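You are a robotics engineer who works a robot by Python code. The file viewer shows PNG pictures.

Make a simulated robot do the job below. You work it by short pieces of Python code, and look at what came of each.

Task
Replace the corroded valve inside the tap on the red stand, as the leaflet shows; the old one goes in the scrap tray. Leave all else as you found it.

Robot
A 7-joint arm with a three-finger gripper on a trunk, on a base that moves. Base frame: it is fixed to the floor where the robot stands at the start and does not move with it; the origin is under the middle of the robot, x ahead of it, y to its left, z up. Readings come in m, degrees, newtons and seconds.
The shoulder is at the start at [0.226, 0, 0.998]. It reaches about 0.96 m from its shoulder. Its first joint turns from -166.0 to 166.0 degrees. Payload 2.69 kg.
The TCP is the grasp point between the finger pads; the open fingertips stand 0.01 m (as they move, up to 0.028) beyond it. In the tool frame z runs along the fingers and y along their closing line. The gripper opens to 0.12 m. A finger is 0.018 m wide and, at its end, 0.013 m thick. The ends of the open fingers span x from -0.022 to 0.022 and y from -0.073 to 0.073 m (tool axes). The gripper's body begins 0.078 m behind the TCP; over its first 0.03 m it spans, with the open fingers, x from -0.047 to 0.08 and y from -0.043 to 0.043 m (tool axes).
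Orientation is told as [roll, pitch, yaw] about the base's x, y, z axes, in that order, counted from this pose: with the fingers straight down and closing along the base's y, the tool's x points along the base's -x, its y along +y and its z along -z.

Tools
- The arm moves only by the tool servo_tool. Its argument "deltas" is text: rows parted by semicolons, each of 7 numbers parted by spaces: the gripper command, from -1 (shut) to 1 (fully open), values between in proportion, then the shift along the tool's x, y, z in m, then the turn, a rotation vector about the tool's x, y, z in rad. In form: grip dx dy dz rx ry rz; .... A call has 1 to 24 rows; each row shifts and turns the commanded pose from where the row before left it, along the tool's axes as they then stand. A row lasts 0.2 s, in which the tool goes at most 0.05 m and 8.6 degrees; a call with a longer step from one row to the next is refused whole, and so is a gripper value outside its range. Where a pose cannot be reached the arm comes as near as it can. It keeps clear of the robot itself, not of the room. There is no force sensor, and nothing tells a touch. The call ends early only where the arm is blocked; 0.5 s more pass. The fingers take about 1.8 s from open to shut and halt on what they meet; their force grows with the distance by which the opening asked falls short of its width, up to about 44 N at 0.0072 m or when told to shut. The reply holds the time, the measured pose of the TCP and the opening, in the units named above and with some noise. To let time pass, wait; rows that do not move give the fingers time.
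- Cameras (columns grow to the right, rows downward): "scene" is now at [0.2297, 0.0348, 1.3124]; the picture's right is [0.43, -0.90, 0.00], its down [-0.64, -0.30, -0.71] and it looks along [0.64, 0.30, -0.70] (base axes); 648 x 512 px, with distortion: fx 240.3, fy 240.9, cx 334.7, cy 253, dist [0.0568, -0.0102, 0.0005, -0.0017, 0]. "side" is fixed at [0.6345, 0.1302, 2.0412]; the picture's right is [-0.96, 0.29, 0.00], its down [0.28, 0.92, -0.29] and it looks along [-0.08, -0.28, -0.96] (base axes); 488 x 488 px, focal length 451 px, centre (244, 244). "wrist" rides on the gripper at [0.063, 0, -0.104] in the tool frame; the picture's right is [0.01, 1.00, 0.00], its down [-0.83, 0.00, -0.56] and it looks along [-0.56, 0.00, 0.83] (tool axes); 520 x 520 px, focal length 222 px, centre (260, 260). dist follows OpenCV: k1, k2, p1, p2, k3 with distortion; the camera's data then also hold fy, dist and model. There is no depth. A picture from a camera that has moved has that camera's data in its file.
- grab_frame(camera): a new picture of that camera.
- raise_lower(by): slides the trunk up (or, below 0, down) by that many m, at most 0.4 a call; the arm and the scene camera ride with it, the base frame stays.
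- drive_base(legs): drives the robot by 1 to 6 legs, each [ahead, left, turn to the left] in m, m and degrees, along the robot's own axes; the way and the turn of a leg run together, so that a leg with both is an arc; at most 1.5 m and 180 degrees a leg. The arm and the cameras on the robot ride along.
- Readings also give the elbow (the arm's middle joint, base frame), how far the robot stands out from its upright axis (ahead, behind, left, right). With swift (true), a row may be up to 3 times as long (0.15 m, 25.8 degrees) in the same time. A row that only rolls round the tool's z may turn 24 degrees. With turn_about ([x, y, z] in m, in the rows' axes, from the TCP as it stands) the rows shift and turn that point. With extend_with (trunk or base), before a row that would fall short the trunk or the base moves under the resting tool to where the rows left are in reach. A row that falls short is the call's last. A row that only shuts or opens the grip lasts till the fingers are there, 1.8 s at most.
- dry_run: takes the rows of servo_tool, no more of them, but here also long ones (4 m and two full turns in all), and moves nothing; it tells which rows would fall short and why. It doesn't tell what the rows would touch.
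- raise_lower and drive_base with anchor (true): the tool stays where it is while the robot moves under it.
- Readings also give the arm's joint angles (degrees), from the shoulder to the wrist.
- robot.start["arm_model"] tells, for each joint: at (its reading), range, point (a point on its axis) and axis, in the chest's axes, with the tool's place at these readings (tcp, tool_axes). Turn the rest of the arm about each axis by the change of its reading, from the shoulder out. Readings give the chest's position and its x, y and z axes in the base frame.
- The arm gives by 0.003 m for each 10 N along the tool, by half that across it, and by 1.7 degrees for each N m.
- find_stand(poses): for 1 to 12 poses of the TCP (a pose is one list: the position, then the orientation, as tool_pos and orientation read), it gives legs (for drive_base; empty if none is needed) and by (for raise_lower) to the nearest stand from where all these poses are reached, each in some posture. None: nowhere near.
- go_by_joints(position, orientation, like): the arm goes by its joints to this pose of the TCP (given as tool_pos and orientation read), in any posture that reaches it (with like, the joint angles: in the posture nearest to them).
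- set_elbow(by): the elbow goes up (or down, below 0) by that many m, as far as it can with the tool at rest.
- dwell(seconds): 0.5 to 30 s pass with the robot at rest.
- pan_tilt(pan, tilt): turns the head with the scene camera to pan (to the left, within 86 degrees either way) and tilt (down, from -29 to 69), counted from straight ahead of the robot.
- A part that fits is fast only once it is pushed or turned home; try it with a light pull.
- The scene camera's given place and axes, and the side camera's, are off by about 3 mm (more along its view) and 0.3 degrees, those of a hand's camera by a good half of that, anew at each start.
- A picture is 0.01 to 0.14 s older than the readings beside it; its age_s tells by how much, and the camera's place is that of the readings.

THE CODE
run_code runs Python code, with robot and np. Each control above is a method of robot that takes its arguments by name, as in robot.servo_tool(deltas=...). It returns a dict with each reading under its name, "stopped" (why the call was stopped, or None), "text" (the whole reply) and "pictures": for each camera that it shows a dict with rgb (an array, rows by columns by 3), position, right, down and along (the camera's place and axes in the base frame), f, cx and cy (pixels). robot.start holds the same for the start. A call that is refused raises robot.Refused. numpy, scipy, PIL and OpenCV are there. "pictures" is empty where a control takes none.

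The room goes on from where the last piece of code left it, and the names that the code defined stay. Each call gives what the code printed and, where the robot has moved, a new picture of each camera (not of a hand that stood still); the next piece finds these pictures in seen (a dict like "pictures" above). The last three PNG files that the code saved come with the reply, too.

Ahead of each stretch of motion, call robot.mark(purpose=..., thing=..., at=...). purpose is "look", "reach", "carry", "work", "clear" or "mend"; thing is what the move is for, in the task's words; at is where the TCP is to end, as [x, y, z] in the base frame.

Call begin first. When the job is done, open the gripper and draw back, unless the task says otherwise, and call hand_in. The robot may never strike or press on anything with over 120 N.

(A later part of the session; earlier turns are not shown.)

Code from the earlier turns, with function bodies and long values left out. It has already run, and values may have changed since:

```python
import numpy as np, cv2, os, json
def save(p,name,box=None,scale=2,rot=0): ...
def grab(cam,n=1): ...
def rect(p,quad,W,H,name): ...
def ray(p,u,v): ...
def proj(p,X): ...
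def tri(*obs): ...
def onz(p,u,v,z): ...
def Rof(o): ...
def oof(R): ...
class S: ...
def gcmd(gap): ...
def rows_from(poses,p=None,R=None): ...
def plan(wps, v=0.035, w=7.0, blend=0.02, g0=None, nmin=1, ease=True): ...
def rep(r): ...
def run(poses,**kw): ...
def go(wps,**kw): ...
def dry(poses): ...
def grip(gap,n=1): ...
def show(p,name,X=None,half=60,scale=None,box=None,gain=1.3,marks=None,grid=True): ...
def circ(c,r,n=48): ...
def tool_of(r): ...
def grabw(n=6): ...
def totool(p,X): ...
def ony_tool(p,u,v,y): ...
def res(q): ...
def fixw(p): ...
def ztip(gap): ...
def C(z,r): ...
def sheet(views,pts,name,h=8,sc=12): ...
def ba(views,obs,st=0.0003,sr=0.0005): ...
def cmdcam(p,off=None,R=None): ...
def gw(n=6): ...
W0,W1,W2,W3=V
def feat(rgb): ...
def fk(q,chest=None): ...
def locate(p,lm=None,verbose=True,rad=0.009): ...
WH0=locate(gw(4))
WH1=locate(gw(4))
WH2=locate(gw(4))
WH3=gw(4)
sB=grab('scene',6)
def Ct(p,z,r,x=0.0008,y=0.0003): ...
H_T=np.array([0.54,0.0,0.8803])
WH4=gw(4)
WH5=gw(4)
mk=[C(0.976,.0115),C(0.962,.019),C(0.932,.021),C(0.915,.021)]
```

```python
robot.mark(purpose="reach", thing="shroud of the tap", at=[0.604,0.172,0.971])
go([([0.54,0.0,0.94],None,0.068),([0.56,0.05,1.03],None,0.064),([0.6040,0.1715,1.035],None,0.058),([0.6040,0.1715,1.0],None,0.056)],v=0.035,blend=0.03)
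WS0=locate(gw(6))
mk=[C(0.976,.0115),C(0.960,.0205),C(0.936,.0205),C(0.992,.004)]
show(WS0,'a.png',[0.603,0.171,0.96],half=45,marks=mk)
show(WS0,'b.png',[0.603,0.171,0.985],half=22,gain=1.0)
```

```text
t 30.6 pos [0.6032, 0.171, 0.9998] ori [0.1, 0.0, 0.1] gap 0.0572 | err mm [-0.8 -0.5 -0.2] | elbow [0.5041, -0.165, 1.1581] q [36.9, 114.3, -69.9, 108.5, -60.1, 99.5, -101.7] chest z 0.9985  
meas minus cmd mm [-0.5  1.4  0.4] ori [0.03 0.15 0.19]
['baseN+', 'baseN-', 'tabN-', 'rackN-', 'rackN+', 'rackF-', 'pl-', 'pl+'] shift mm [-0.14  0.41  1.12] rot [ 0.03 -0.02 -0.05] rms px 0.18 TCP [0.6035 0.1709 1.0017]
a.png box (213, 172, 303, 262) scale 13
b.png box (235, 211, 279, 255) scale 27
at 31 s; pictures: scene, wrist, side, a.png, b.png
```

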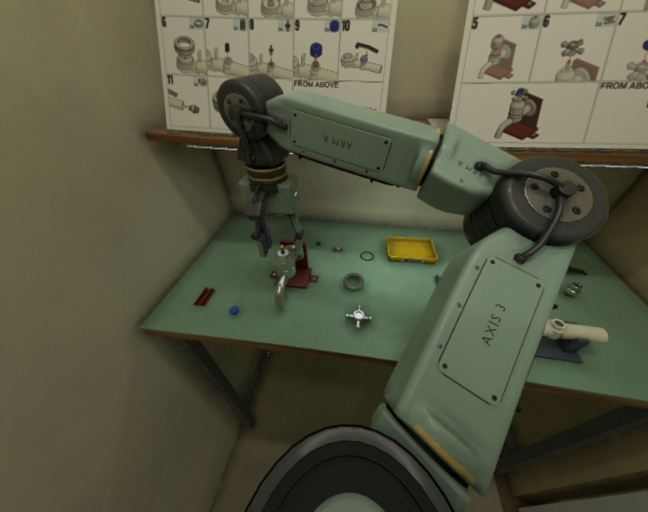

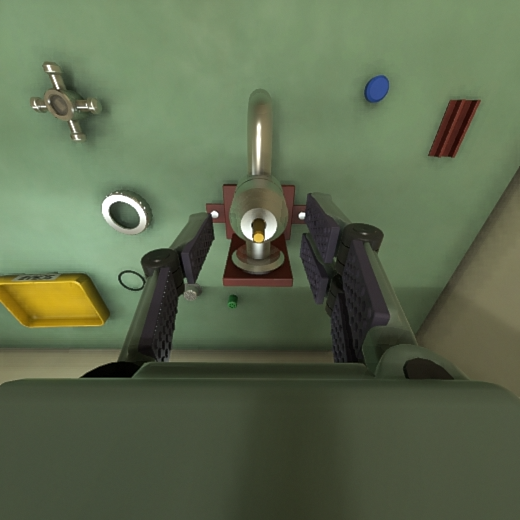

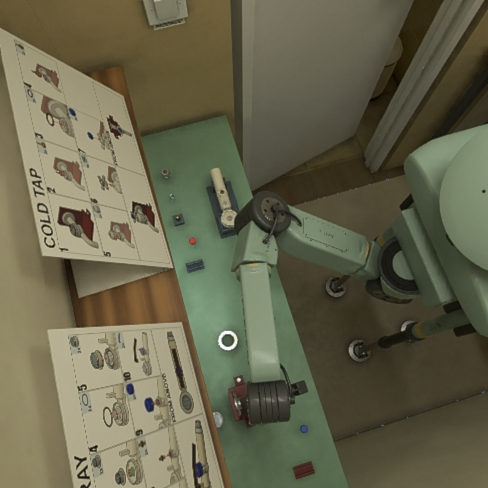

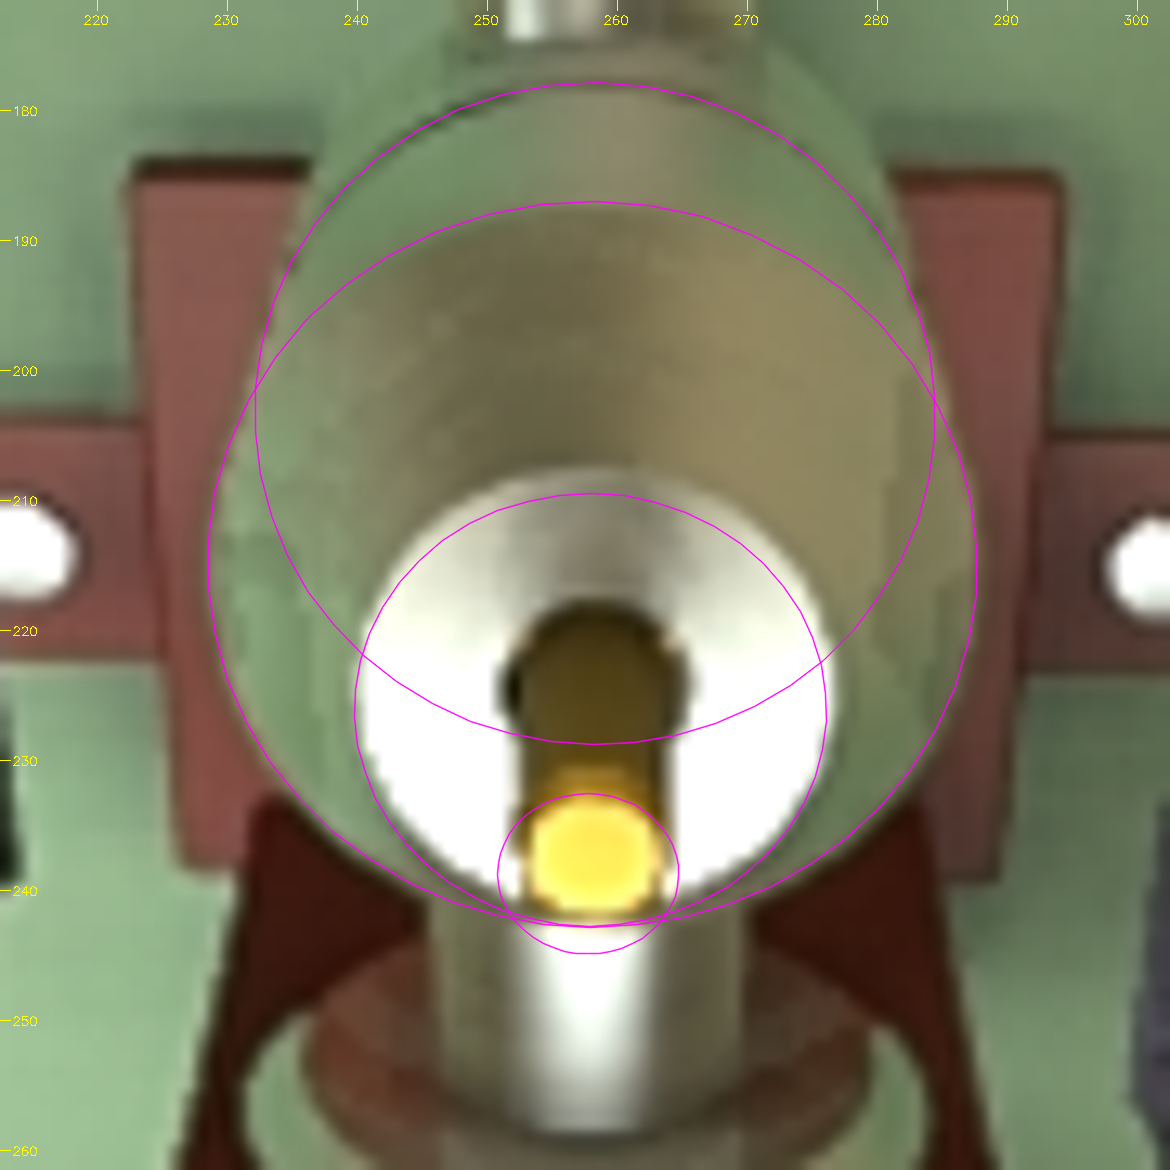

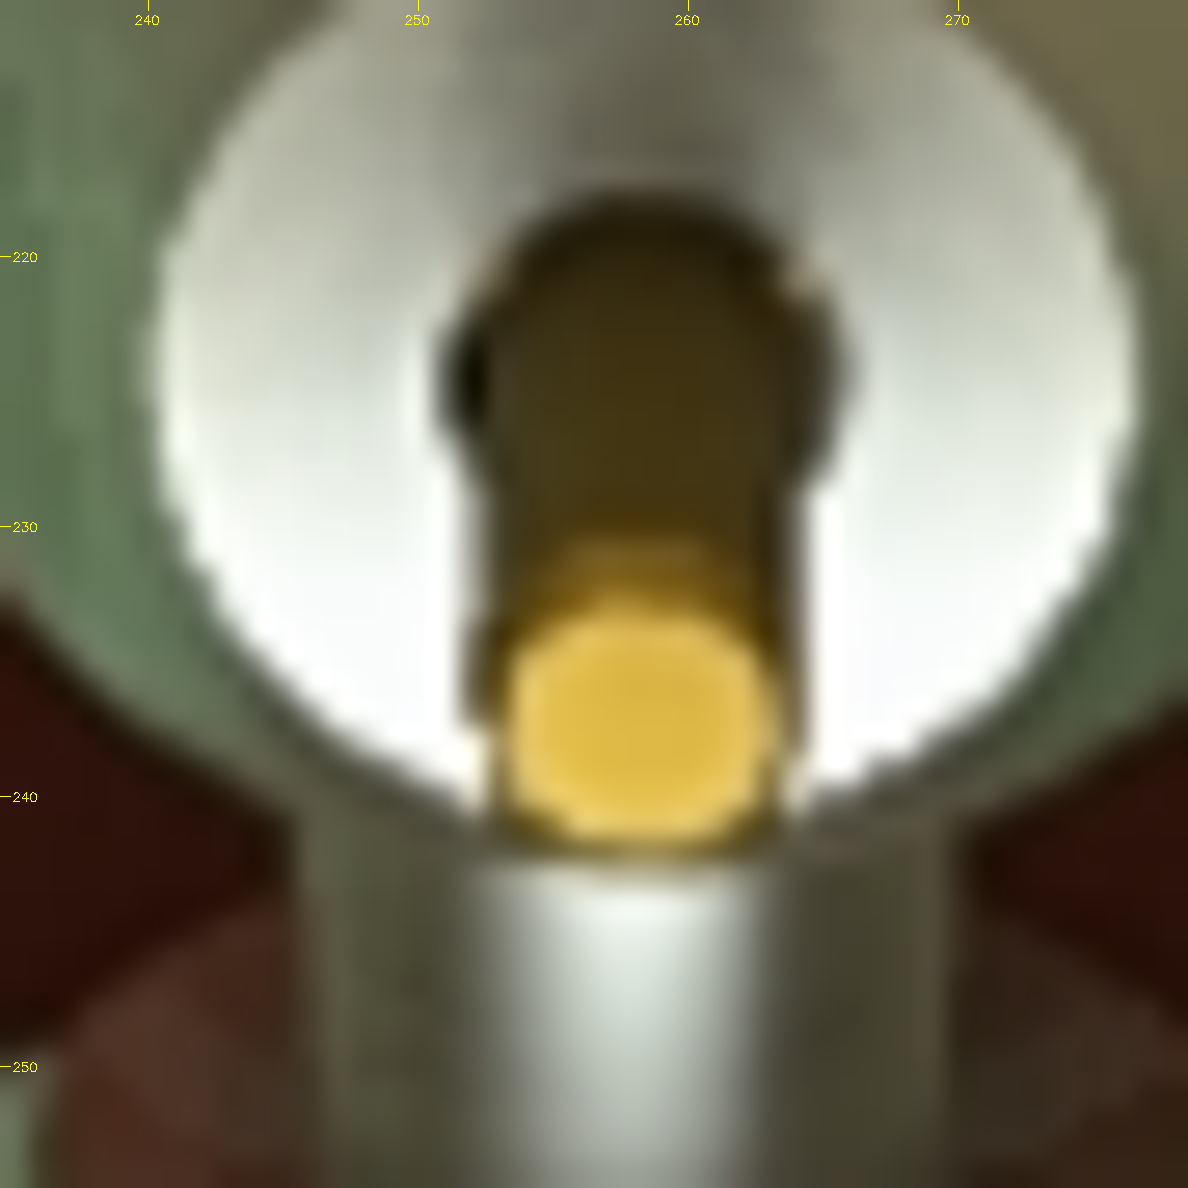

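```python
go([([0.6036,0.1714,0.970],None,0.052)],v=0.012)
grip(0.031)
SH_G=S.p.copy();WS1=locate(gw(4))
robot.mark(purpose="work", thing="shroud (pull it off)", at=[0.604,0.172,0.979])
go([(S.p+[0,0,0.009],)],v=0.004)
WS2=locate(gw(4))
show(WS1,'a.png',box=(200,165,320,285))
show(WS2,'b.png',box=(200,165,320,285))
```

```text
t 31.9 pos [0.6028, 0.1724, 0.9679] ori [0.1, 0.0, 0.1] gap 0.0526 | err mm [-0.8  1.  -2.1] | elbow [0.5097, -0.1723, 1.1402] q [37.3, 112.2, -72.2, 111.6, -62.7, 96.9, -100.7] chest z 0.9985  
t 32.9 pos [0.6027, 0.1725, 0.9679] ori [0.1, 0.0, 0.2] gap 0.0403 | err mm [-0.9  1.1 -2.1] | elbow [0.5097, -0.1723, 1.1402] q [37.3, 112.2, -72.2, 111.6, -62.7, 96.9, -100.8] chest z 0.9985  
meas minus cmd mm [-0.7  0.8  0.3] ori [0.18 0.09 0.3 ]
['baseN-', 'rackN-', 'rackF-', 'oring', 'pl-', 'pl+'] shift mm [-0.01  0.11  0.75] rot [ 0.06  0.03 -0.03] rms px 0.19 TCP [0.6032 0.1705 0.9713]
t 34.2 pos [0.6038, 0.1713, 0.9772] ori [0.1, 0.0, 0.1] gap 0.0403 | err mm [ 0.2 -0.1 -1.8] | elbow [0.5071, -0.1703, 1.1468] q [37.2, 112.7, -71.5, 110.8, -62.0, 97.6, -100.8] chest z 0.9985  
meas minus cmd mm [ 0.6  0.4 -0.8] ori [ 0.1  -0.02  0.08]
['baseN+', 'baseN-', 'rackN-', 'rackF-', 'oring', 'pl-', 'pl+'] shift mm [-0.62  0.54 -0.02] rot [0.03 0.03 0.06] rms px 0.92 TCP [0.6026 0.1709 0.9796]
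a.png box (200, 165, 320, 285) scale 10
b.png box (200, 165, 320, 285) scale 10
at 34 s; pictures: scene, wrist, side, a.png, b.png
```

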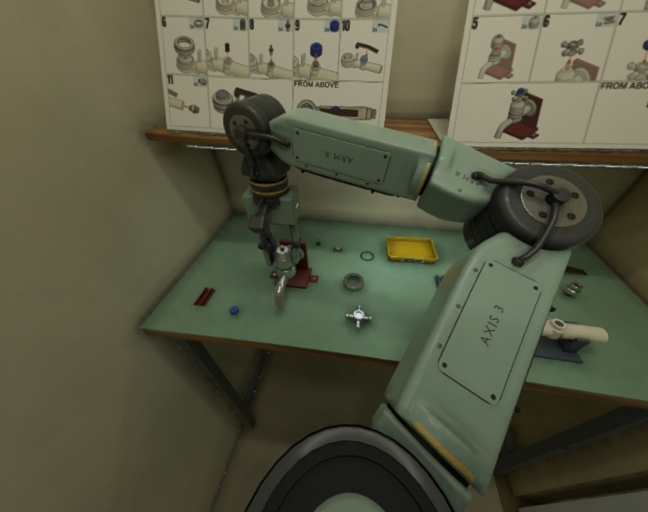

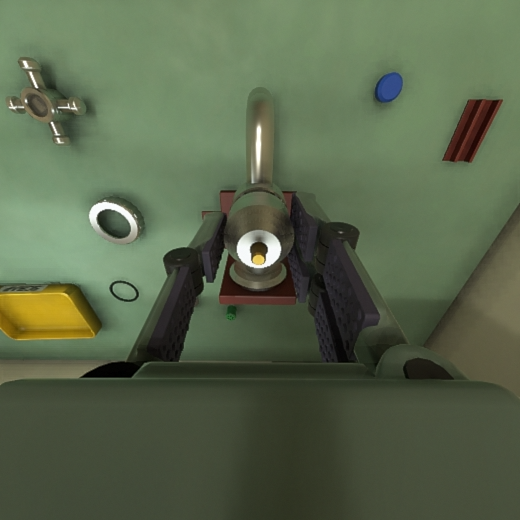

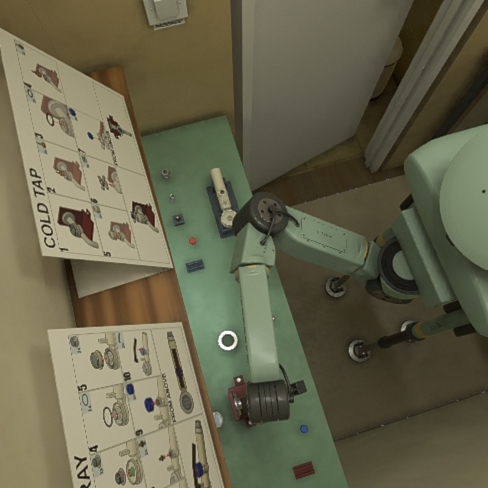

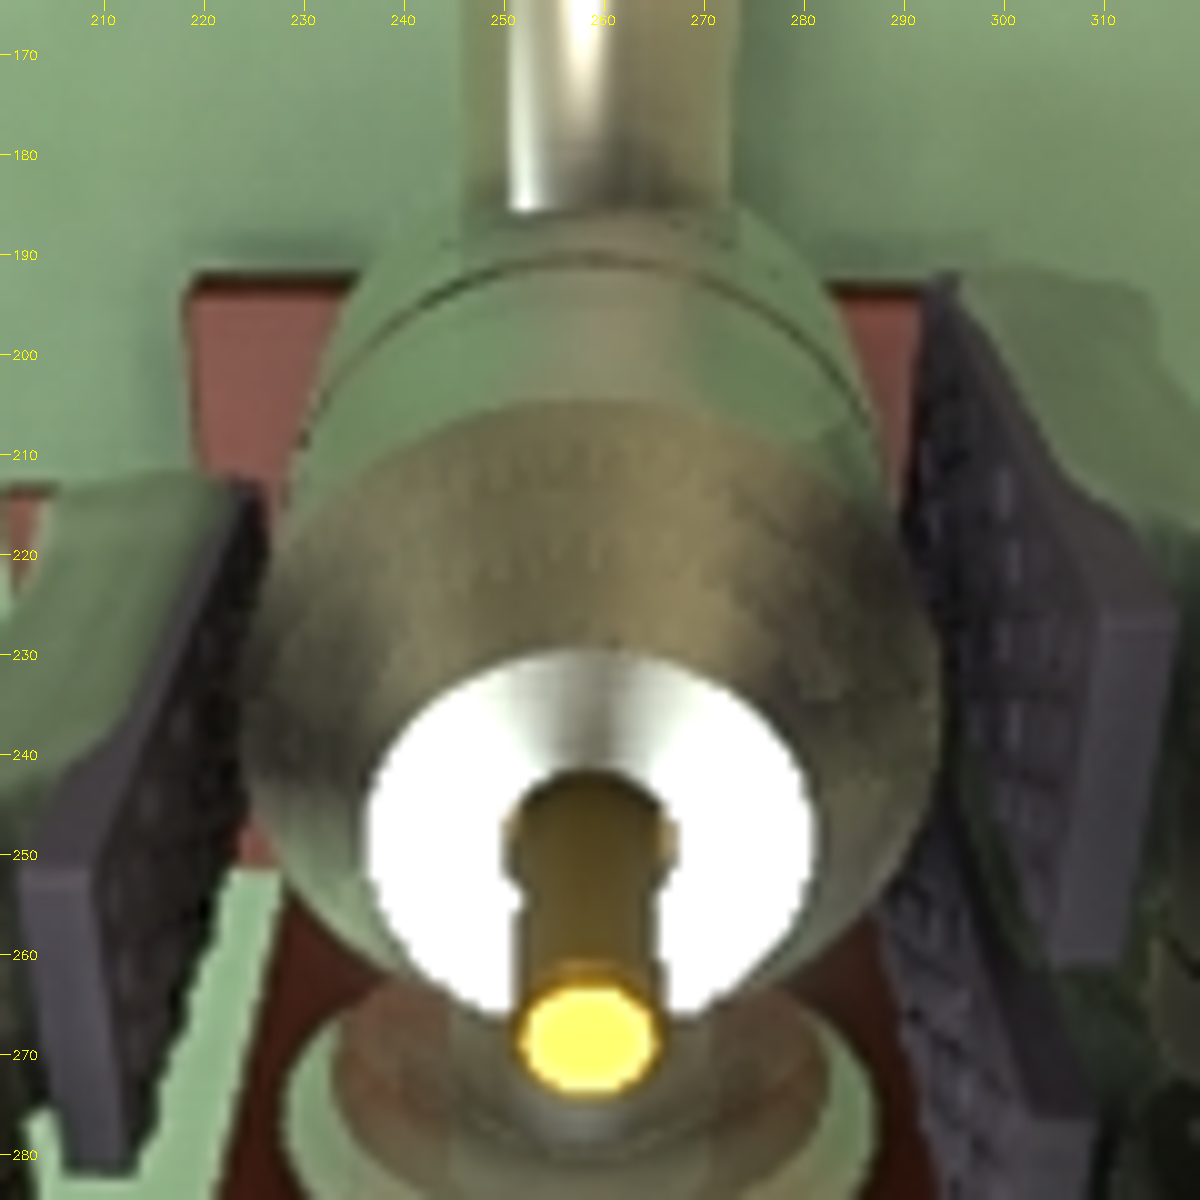

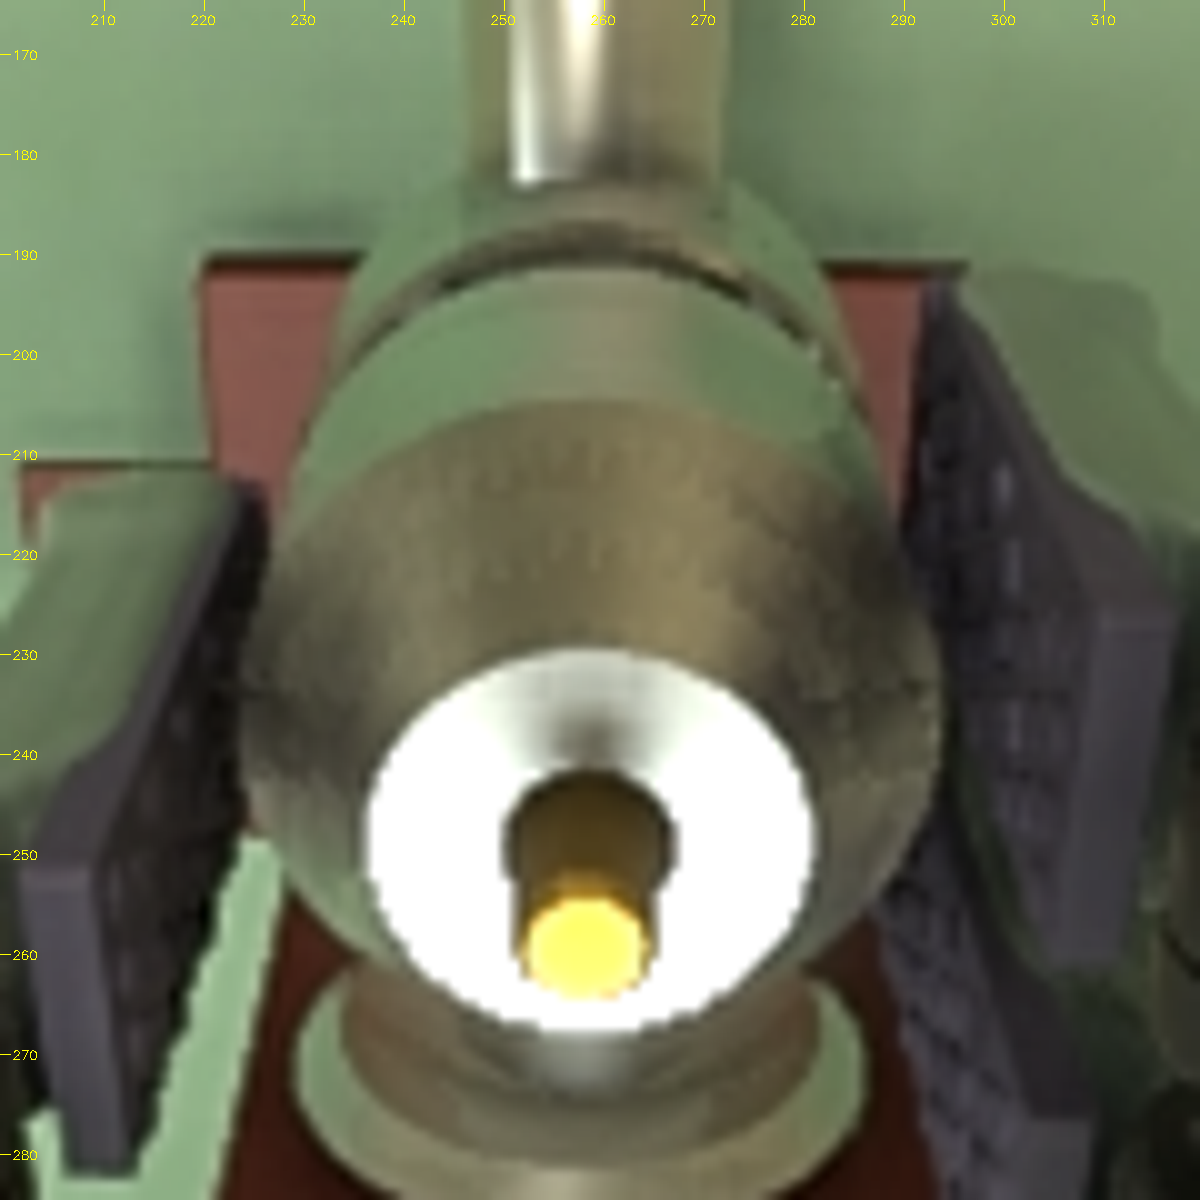

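```python
SH_T=np.array([0.605,0.287,0.8865])
robot.mark(purpose="carry", thing="shroud (lay it aside)", at=list(SH_T))
go([([0.6036,0.1714,1.034],)],v=0.016)
WS3=locate(gw(4))
go([([0.6036,0.1714,1.046],),([0.605,0.287,1.03],),([0.605,0.287,0.899],)],v=0.035,blend=0.03)
go([(SH_T,)],v=0.006)
WS4=gw(4);sB=grab('scene',6)
show(WS3,'a.png',box=(200,165,320,285))
show(WS4,'b.png',box=(200,165,320,285))
show(sB,'c.png',[0.603,0.171,0.95],half=35,gain=1.7)
```

```text
t 35.9 pos [0.6032, 0.1711, 1.0337] ori [0.1, 0.0, 0.1] gap 0.0403 | err mm [-0.4 -0.3 -0.3] | elbow [0.5007, -0.1599, 1.1703] q [36.3, 116.1, -67.0, 104.9, -58.0, 102.8, -102.4] chest z 0.9985  
meas minus cmd mm [-0.5  1.9  1.1] ori [0.22 0.14 0.27]
['baseN+', 'baseN-', 'tabN-', 'rackN-', 'rackN+', 'rackF-', 'oring', 'pl-'] shift mm [-0.08 -0.04 -0.05] rot [ 0.01  0.01 -0.09] rms px 0.15 TCP [0.6031 0.1704 1.0345]
t 38.2 pos [0.6048, 0.2885, 0.8986] ori [0.1, 0.0, 0.1] gap 0.0403 | err mm [-0.2  1.5 -0.4] | elbow [0.5627, -0.0727, 1.1098] q [17.9, 107.4, -83.1, 105.1, -71.4, 91.6, -91.6] chest z 0.9994  
t 39.5 pos [0.6059, 0.2877, 0.8863] ori [0.1, 0.0, 0.1] gap 0.0403 | err mm [ 0.9  0.7 -0.2] | elbow [0.5636, -0.0732, 1.1061] q [17.9, 106.6, -84.2, 105.8, -72.5, 90.7, -91.4] chest z 0.9994  
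meas minus cmd mm [ 0.1 -0.3 -0.3] ori [0.13 0.05 0.23]
a.png box (200, 165, 320, 285) scale 10
b.png box (200, 165, 320, 285) scale 10
c.png box (250, 225, 320, 295) scale 17
at 40 s; pictures: scene, wrist, side, a.png, b.png, c.png
```

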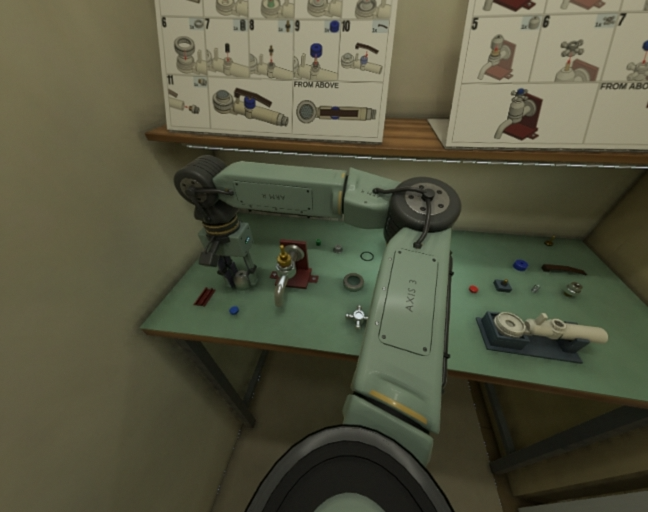

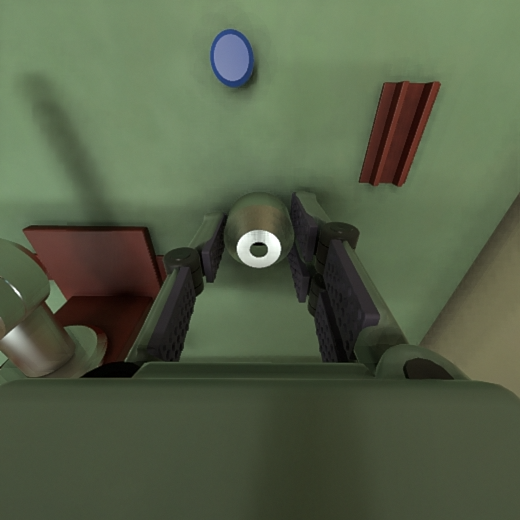

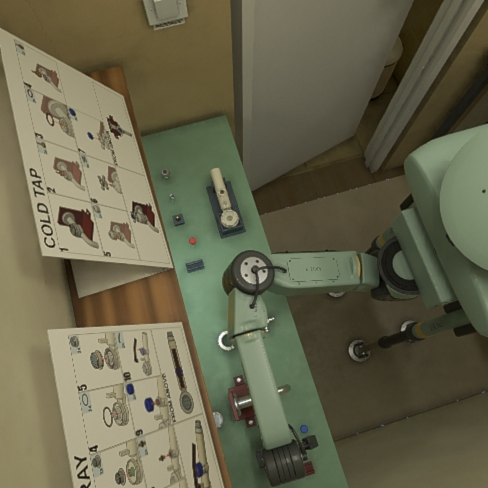

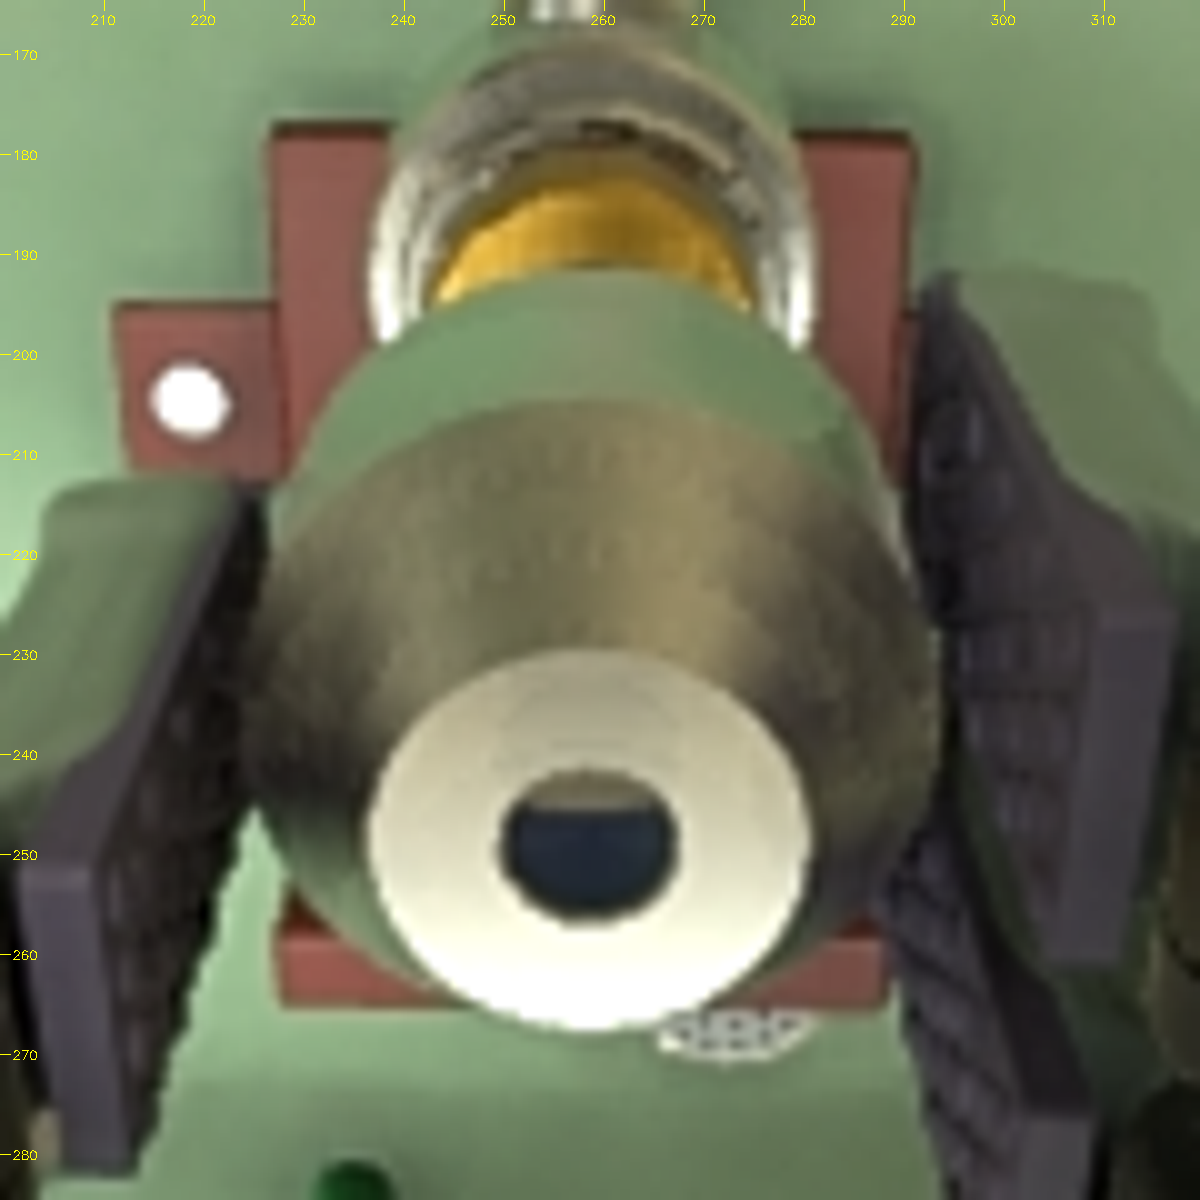

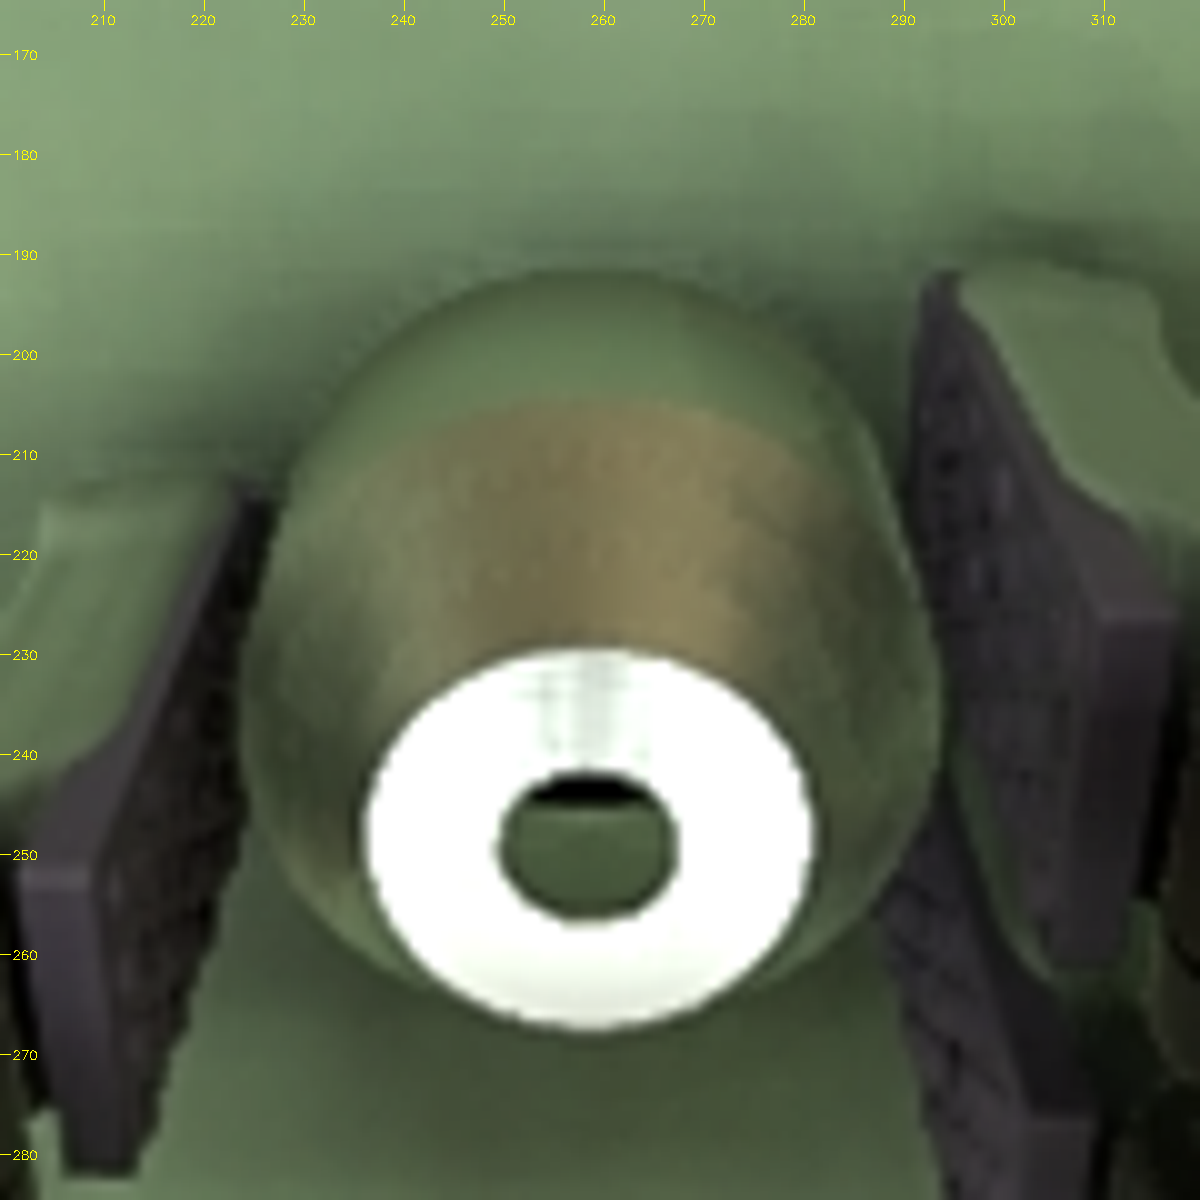

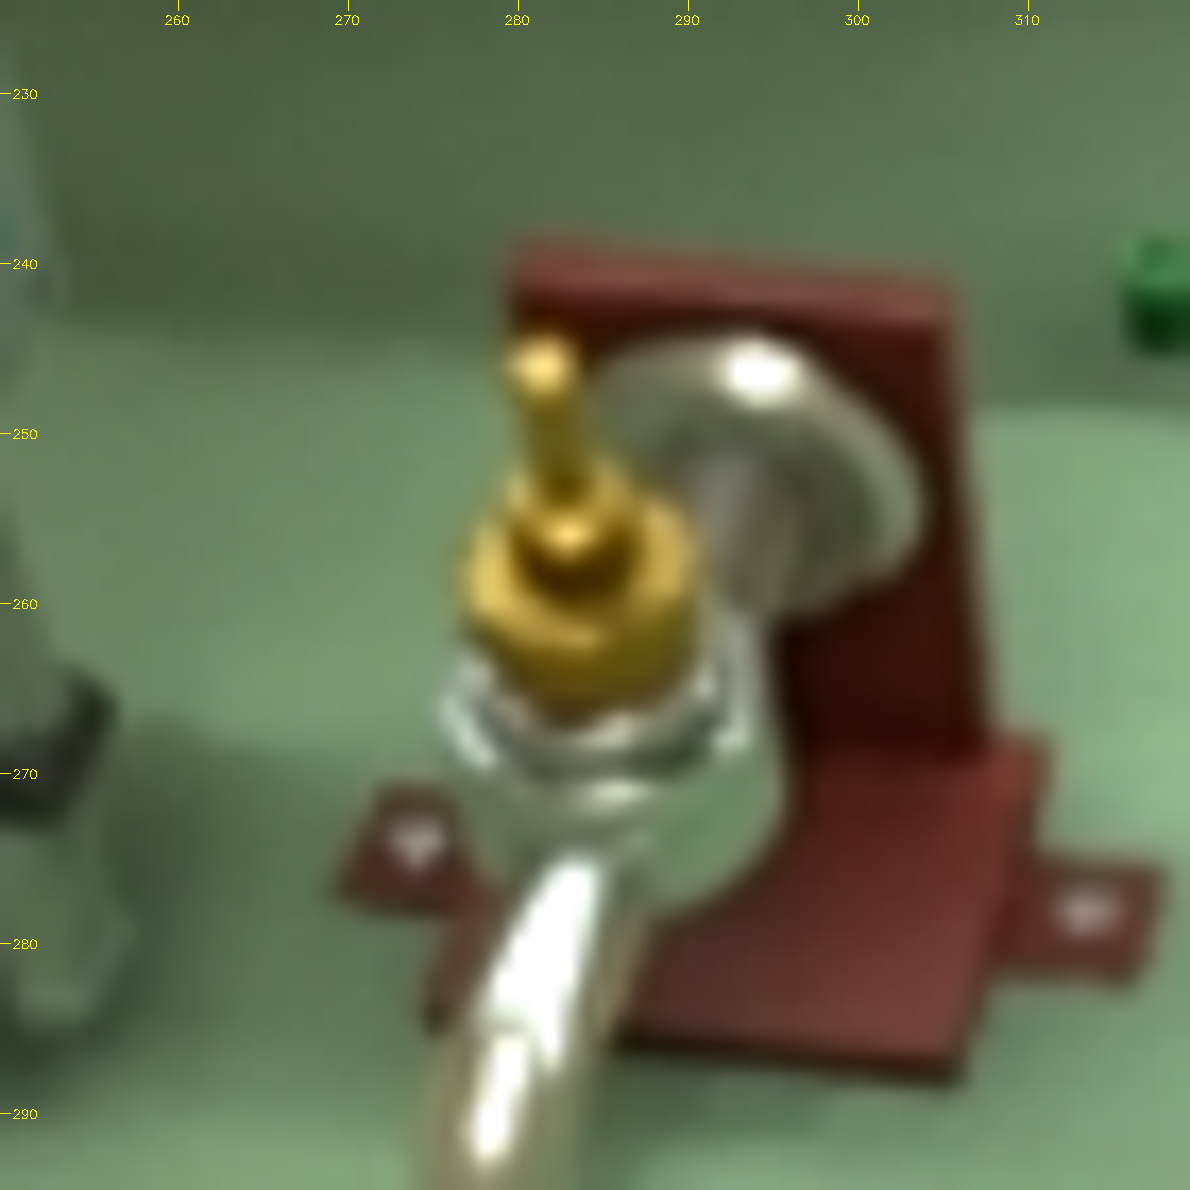

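```python
robot.mark(purpose="clear", thing="shroud", at=list(SH_T))
run([(S.p.copy(),S.R.copy(),gcmd(g)) for g in (0.040,0.046,0.052)])
WS5=gw(4)
robot.mark(purpose="reach", thing="headgear of the tap", at=[0.604,0.172,0.975])
go([([0.605,0.287,0.96],None,0.052),([0.595,0.25,1.02],None,0.05)],v=0.035,blend=0.03)
WG0=locate(gw(6))
go([([0.600,0.21,1.034],),([0.6036,0.1714,1.03],None,0.046),([0.6036,0.1714,1.005],None,0.044)],v=0.025,blend=0.02)
WG1=locate(gw(6))
show(WS5,'a.png',box=(200,165,320,285))
show(WG0,'b.png',[0.603,0.171,0.955],half=45)
show(WG1,'c.png',[0.603,0.171,0.955],half=40)
```

```text
t 40.7 pos [0.6059, 0.2876, 0.8863] ori [0.1, 0.0, 0.1] gap 0.0517 | err mm [ 0.9  0.6 -0.2] | elbow [0.5636, -0.0732, 1.1061] q [17.9, 106.6, -84.2, 105.8, -72.5, 90.7, -91.4] chest z 0.9994  
meas minus cmd mm [ 0.1 -0.3 -0.5] ori [0.13 0.05 0.23]
t 42.5 pos [0.5948, 0.2513, 1.0187] ori [0.4, -0.3, 0.2] gap 0.0505 | err mm [-0.2  1.3 -1.3] | elbow [0.5357, -0.0918, 1.1602] q [22.9, 114.8, -70.9, 100.9, -61.6, 102.0, -94.8] chest z 0.9994  
meas minus cmd mm [-0.5  0.8 -1.1] ori [ 0.32 -0.17  0.19]
['baseN+', 'tab+', 'rackN-', 'rackN+', 'rackF-', 'oring', 'pl-'] shift mm [-0.15  0.37 -0.2 ] rot [ 0.13 -0.   -0.06] rms px 0.27 TCP [0.5944 0.2494 1.0204]
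t 44.7 pos [0.6037, 0.1707, 1.0039] ori [-0.1, 0.0, 0.3] gap 0.0441 | err mm [ 0.1 -0.7 -1.1] | elbow [0.512, -0.1663, 1.1404] q [35.4, 111.4, -67.4, 108.2, -62.1, 103.1, -100.0] chest z 0.9992  
meas minus cmd mm [-0.4 -0.6  0. ] ori [-0.18 -0.1   0.27]
['baseN+', 'baseN-', 'tabN-', 'rackN-', 'rackN+', 'rackF-', 'oring', 'pl-', 'pl+'] shift mm [-0.56 -0.17  0.61] rot [ 0.01  0.02 -0.02] rms px 0.28 TCP [0.6026 0.1702 1.0062]
a.png box (200, 165, 320, 285) scale 10
b.png box (114, 170, 204, 260) scale 13
c.png box (219, 172, 299, 252) scale 15
at 45 s; pictures: scene, wrist, side, a.png, b.png, c.png
```

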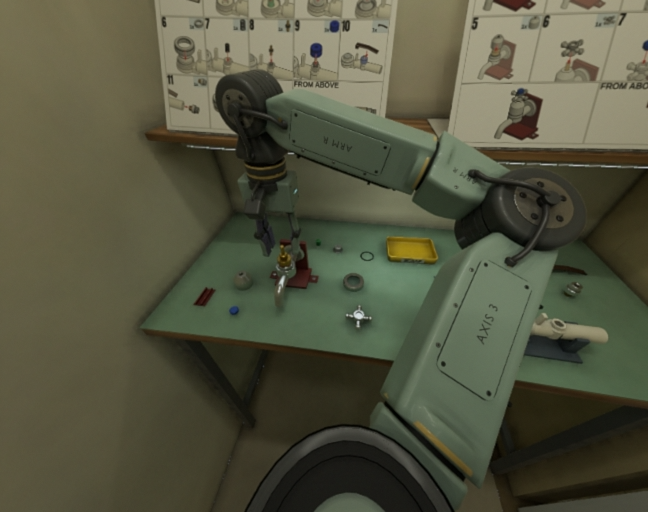

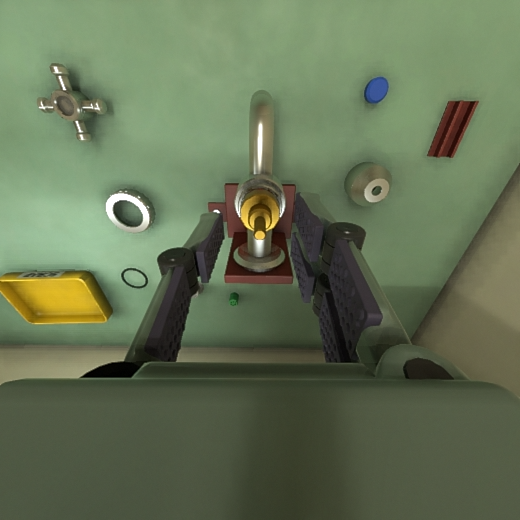

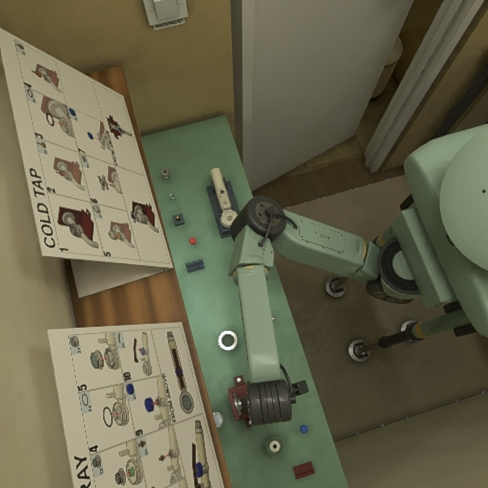

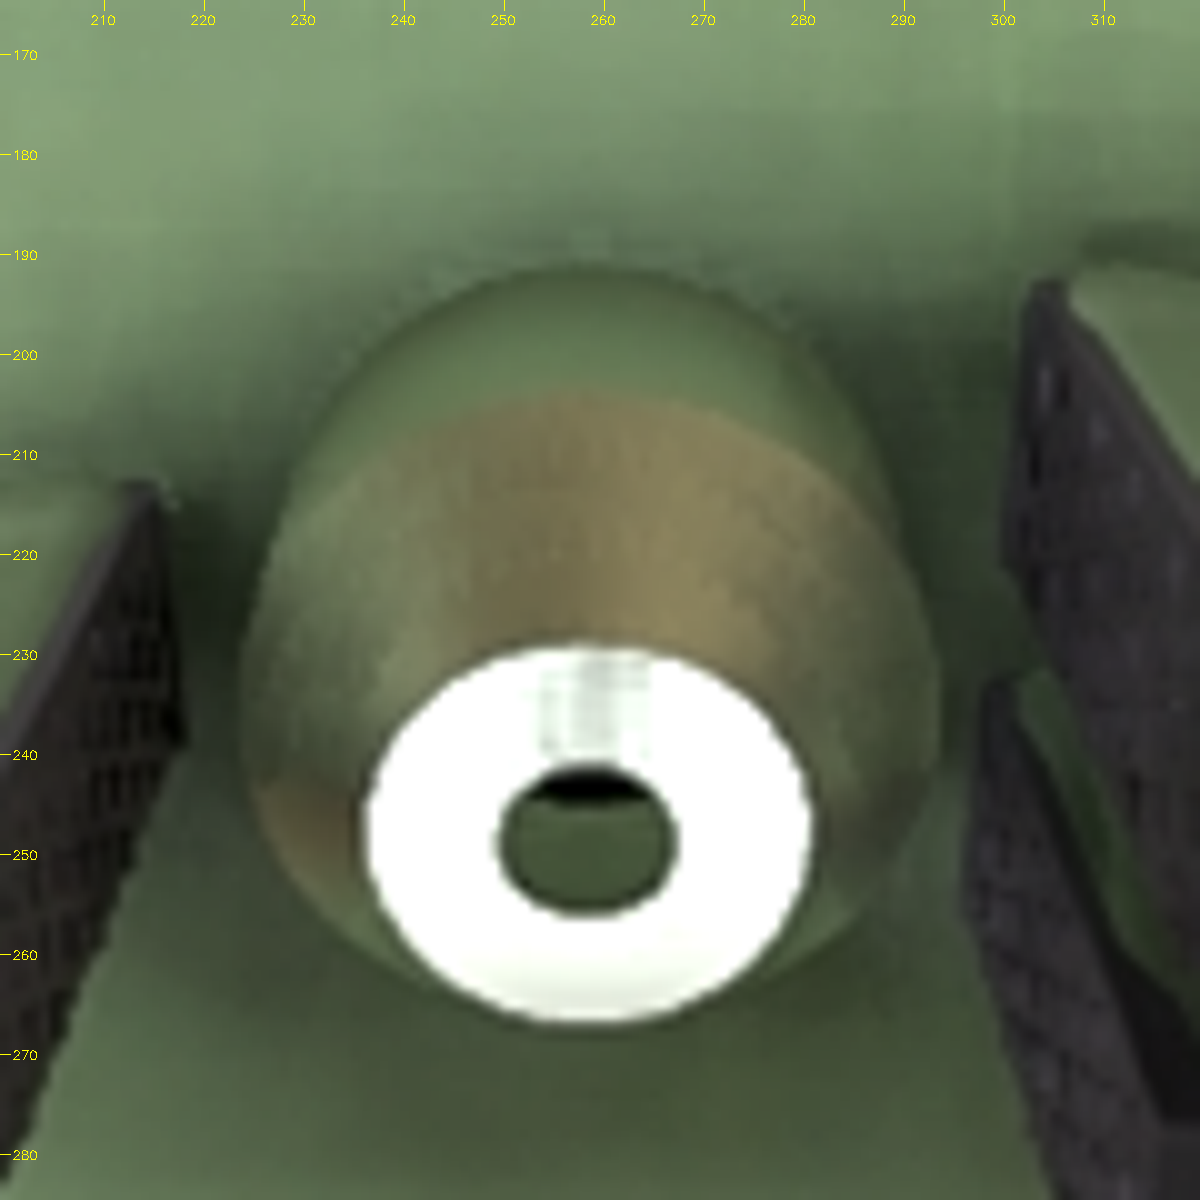

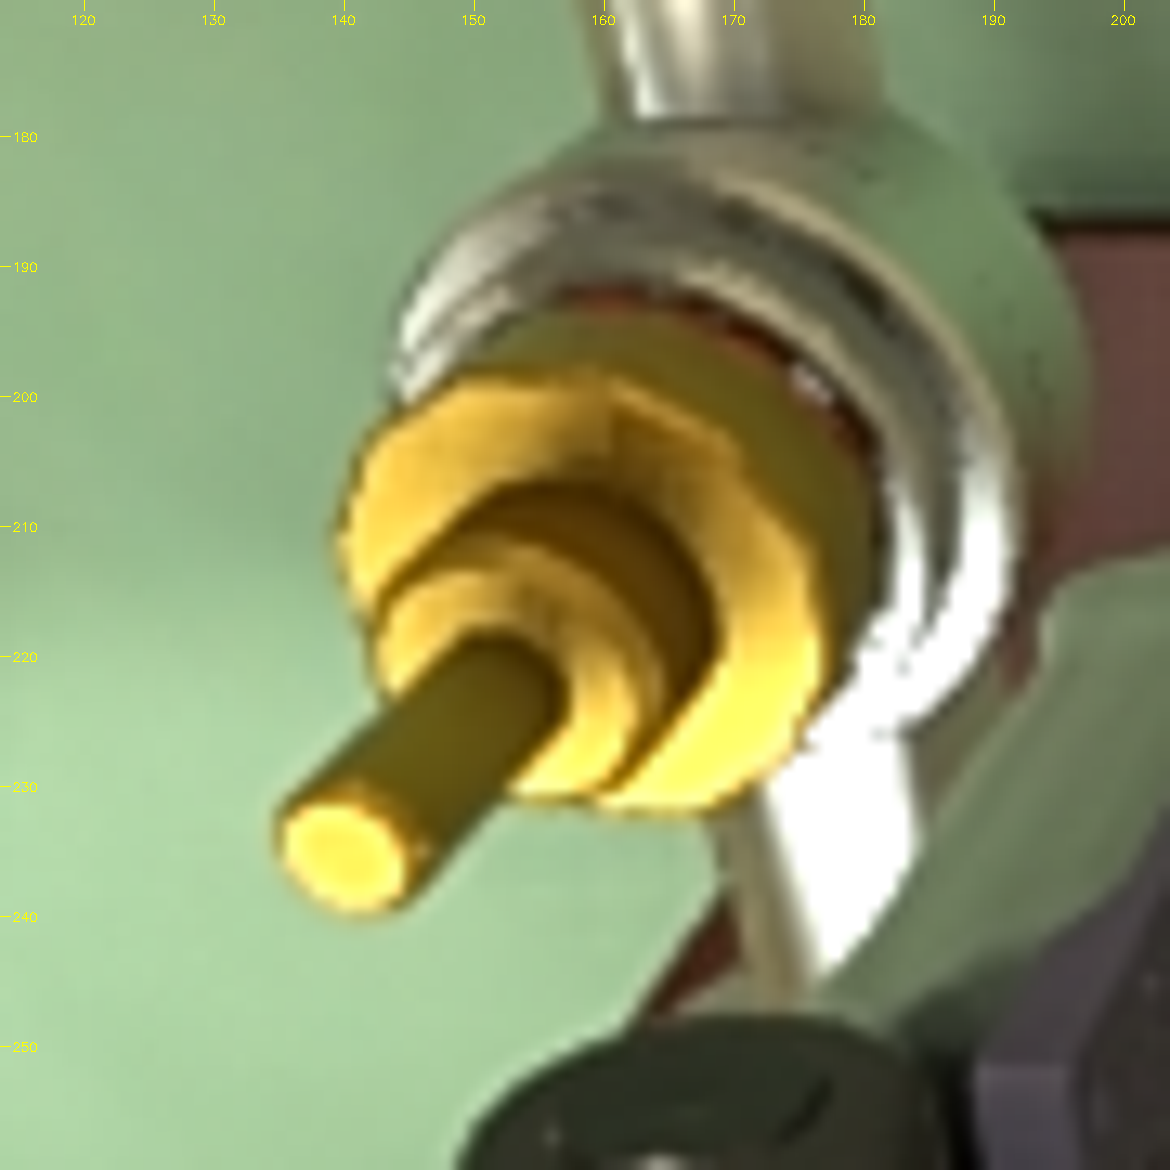

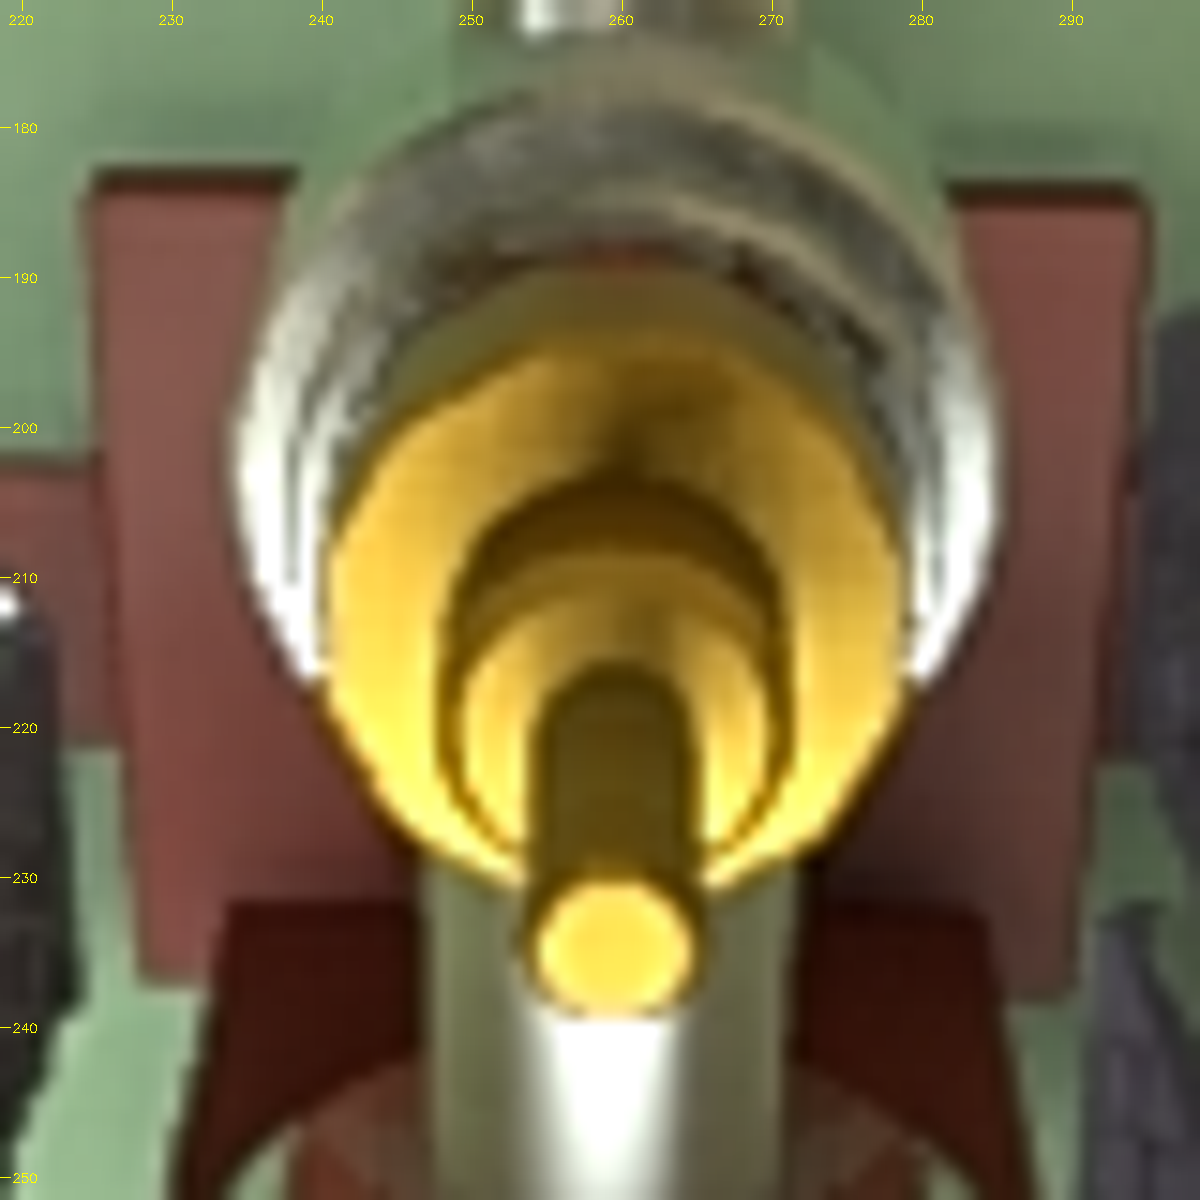

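```python
print('spindle top',tri((WG0,140.2,235.3),(WG1,259.4,234.7),(WS1,258.3,268.5)))
mk=[C(0.9905,.003),C(0.969,.007),C(0.956,.0143),C(0.944,.0143),C(0.940,.017),C(0.9355,.0205)]
show(WG0,'b.png',[0.603,0.171,0.955],half=36,marks=mk,gain=1.1)
show(WG1,'c.png',[0.603,0.171,0.955],half=40,marks=mk,gain=1.1)
```

```text
spindle top (array([0.6026, 0.171 , 0.9906]), [0.0001, 0.0001, 0.0001])
b.png box (123, 179, 195, 251) scale 16
c.png box (219, 172, 299, 252) scale 15
at 45 s; pictures: b.png, c.png
```

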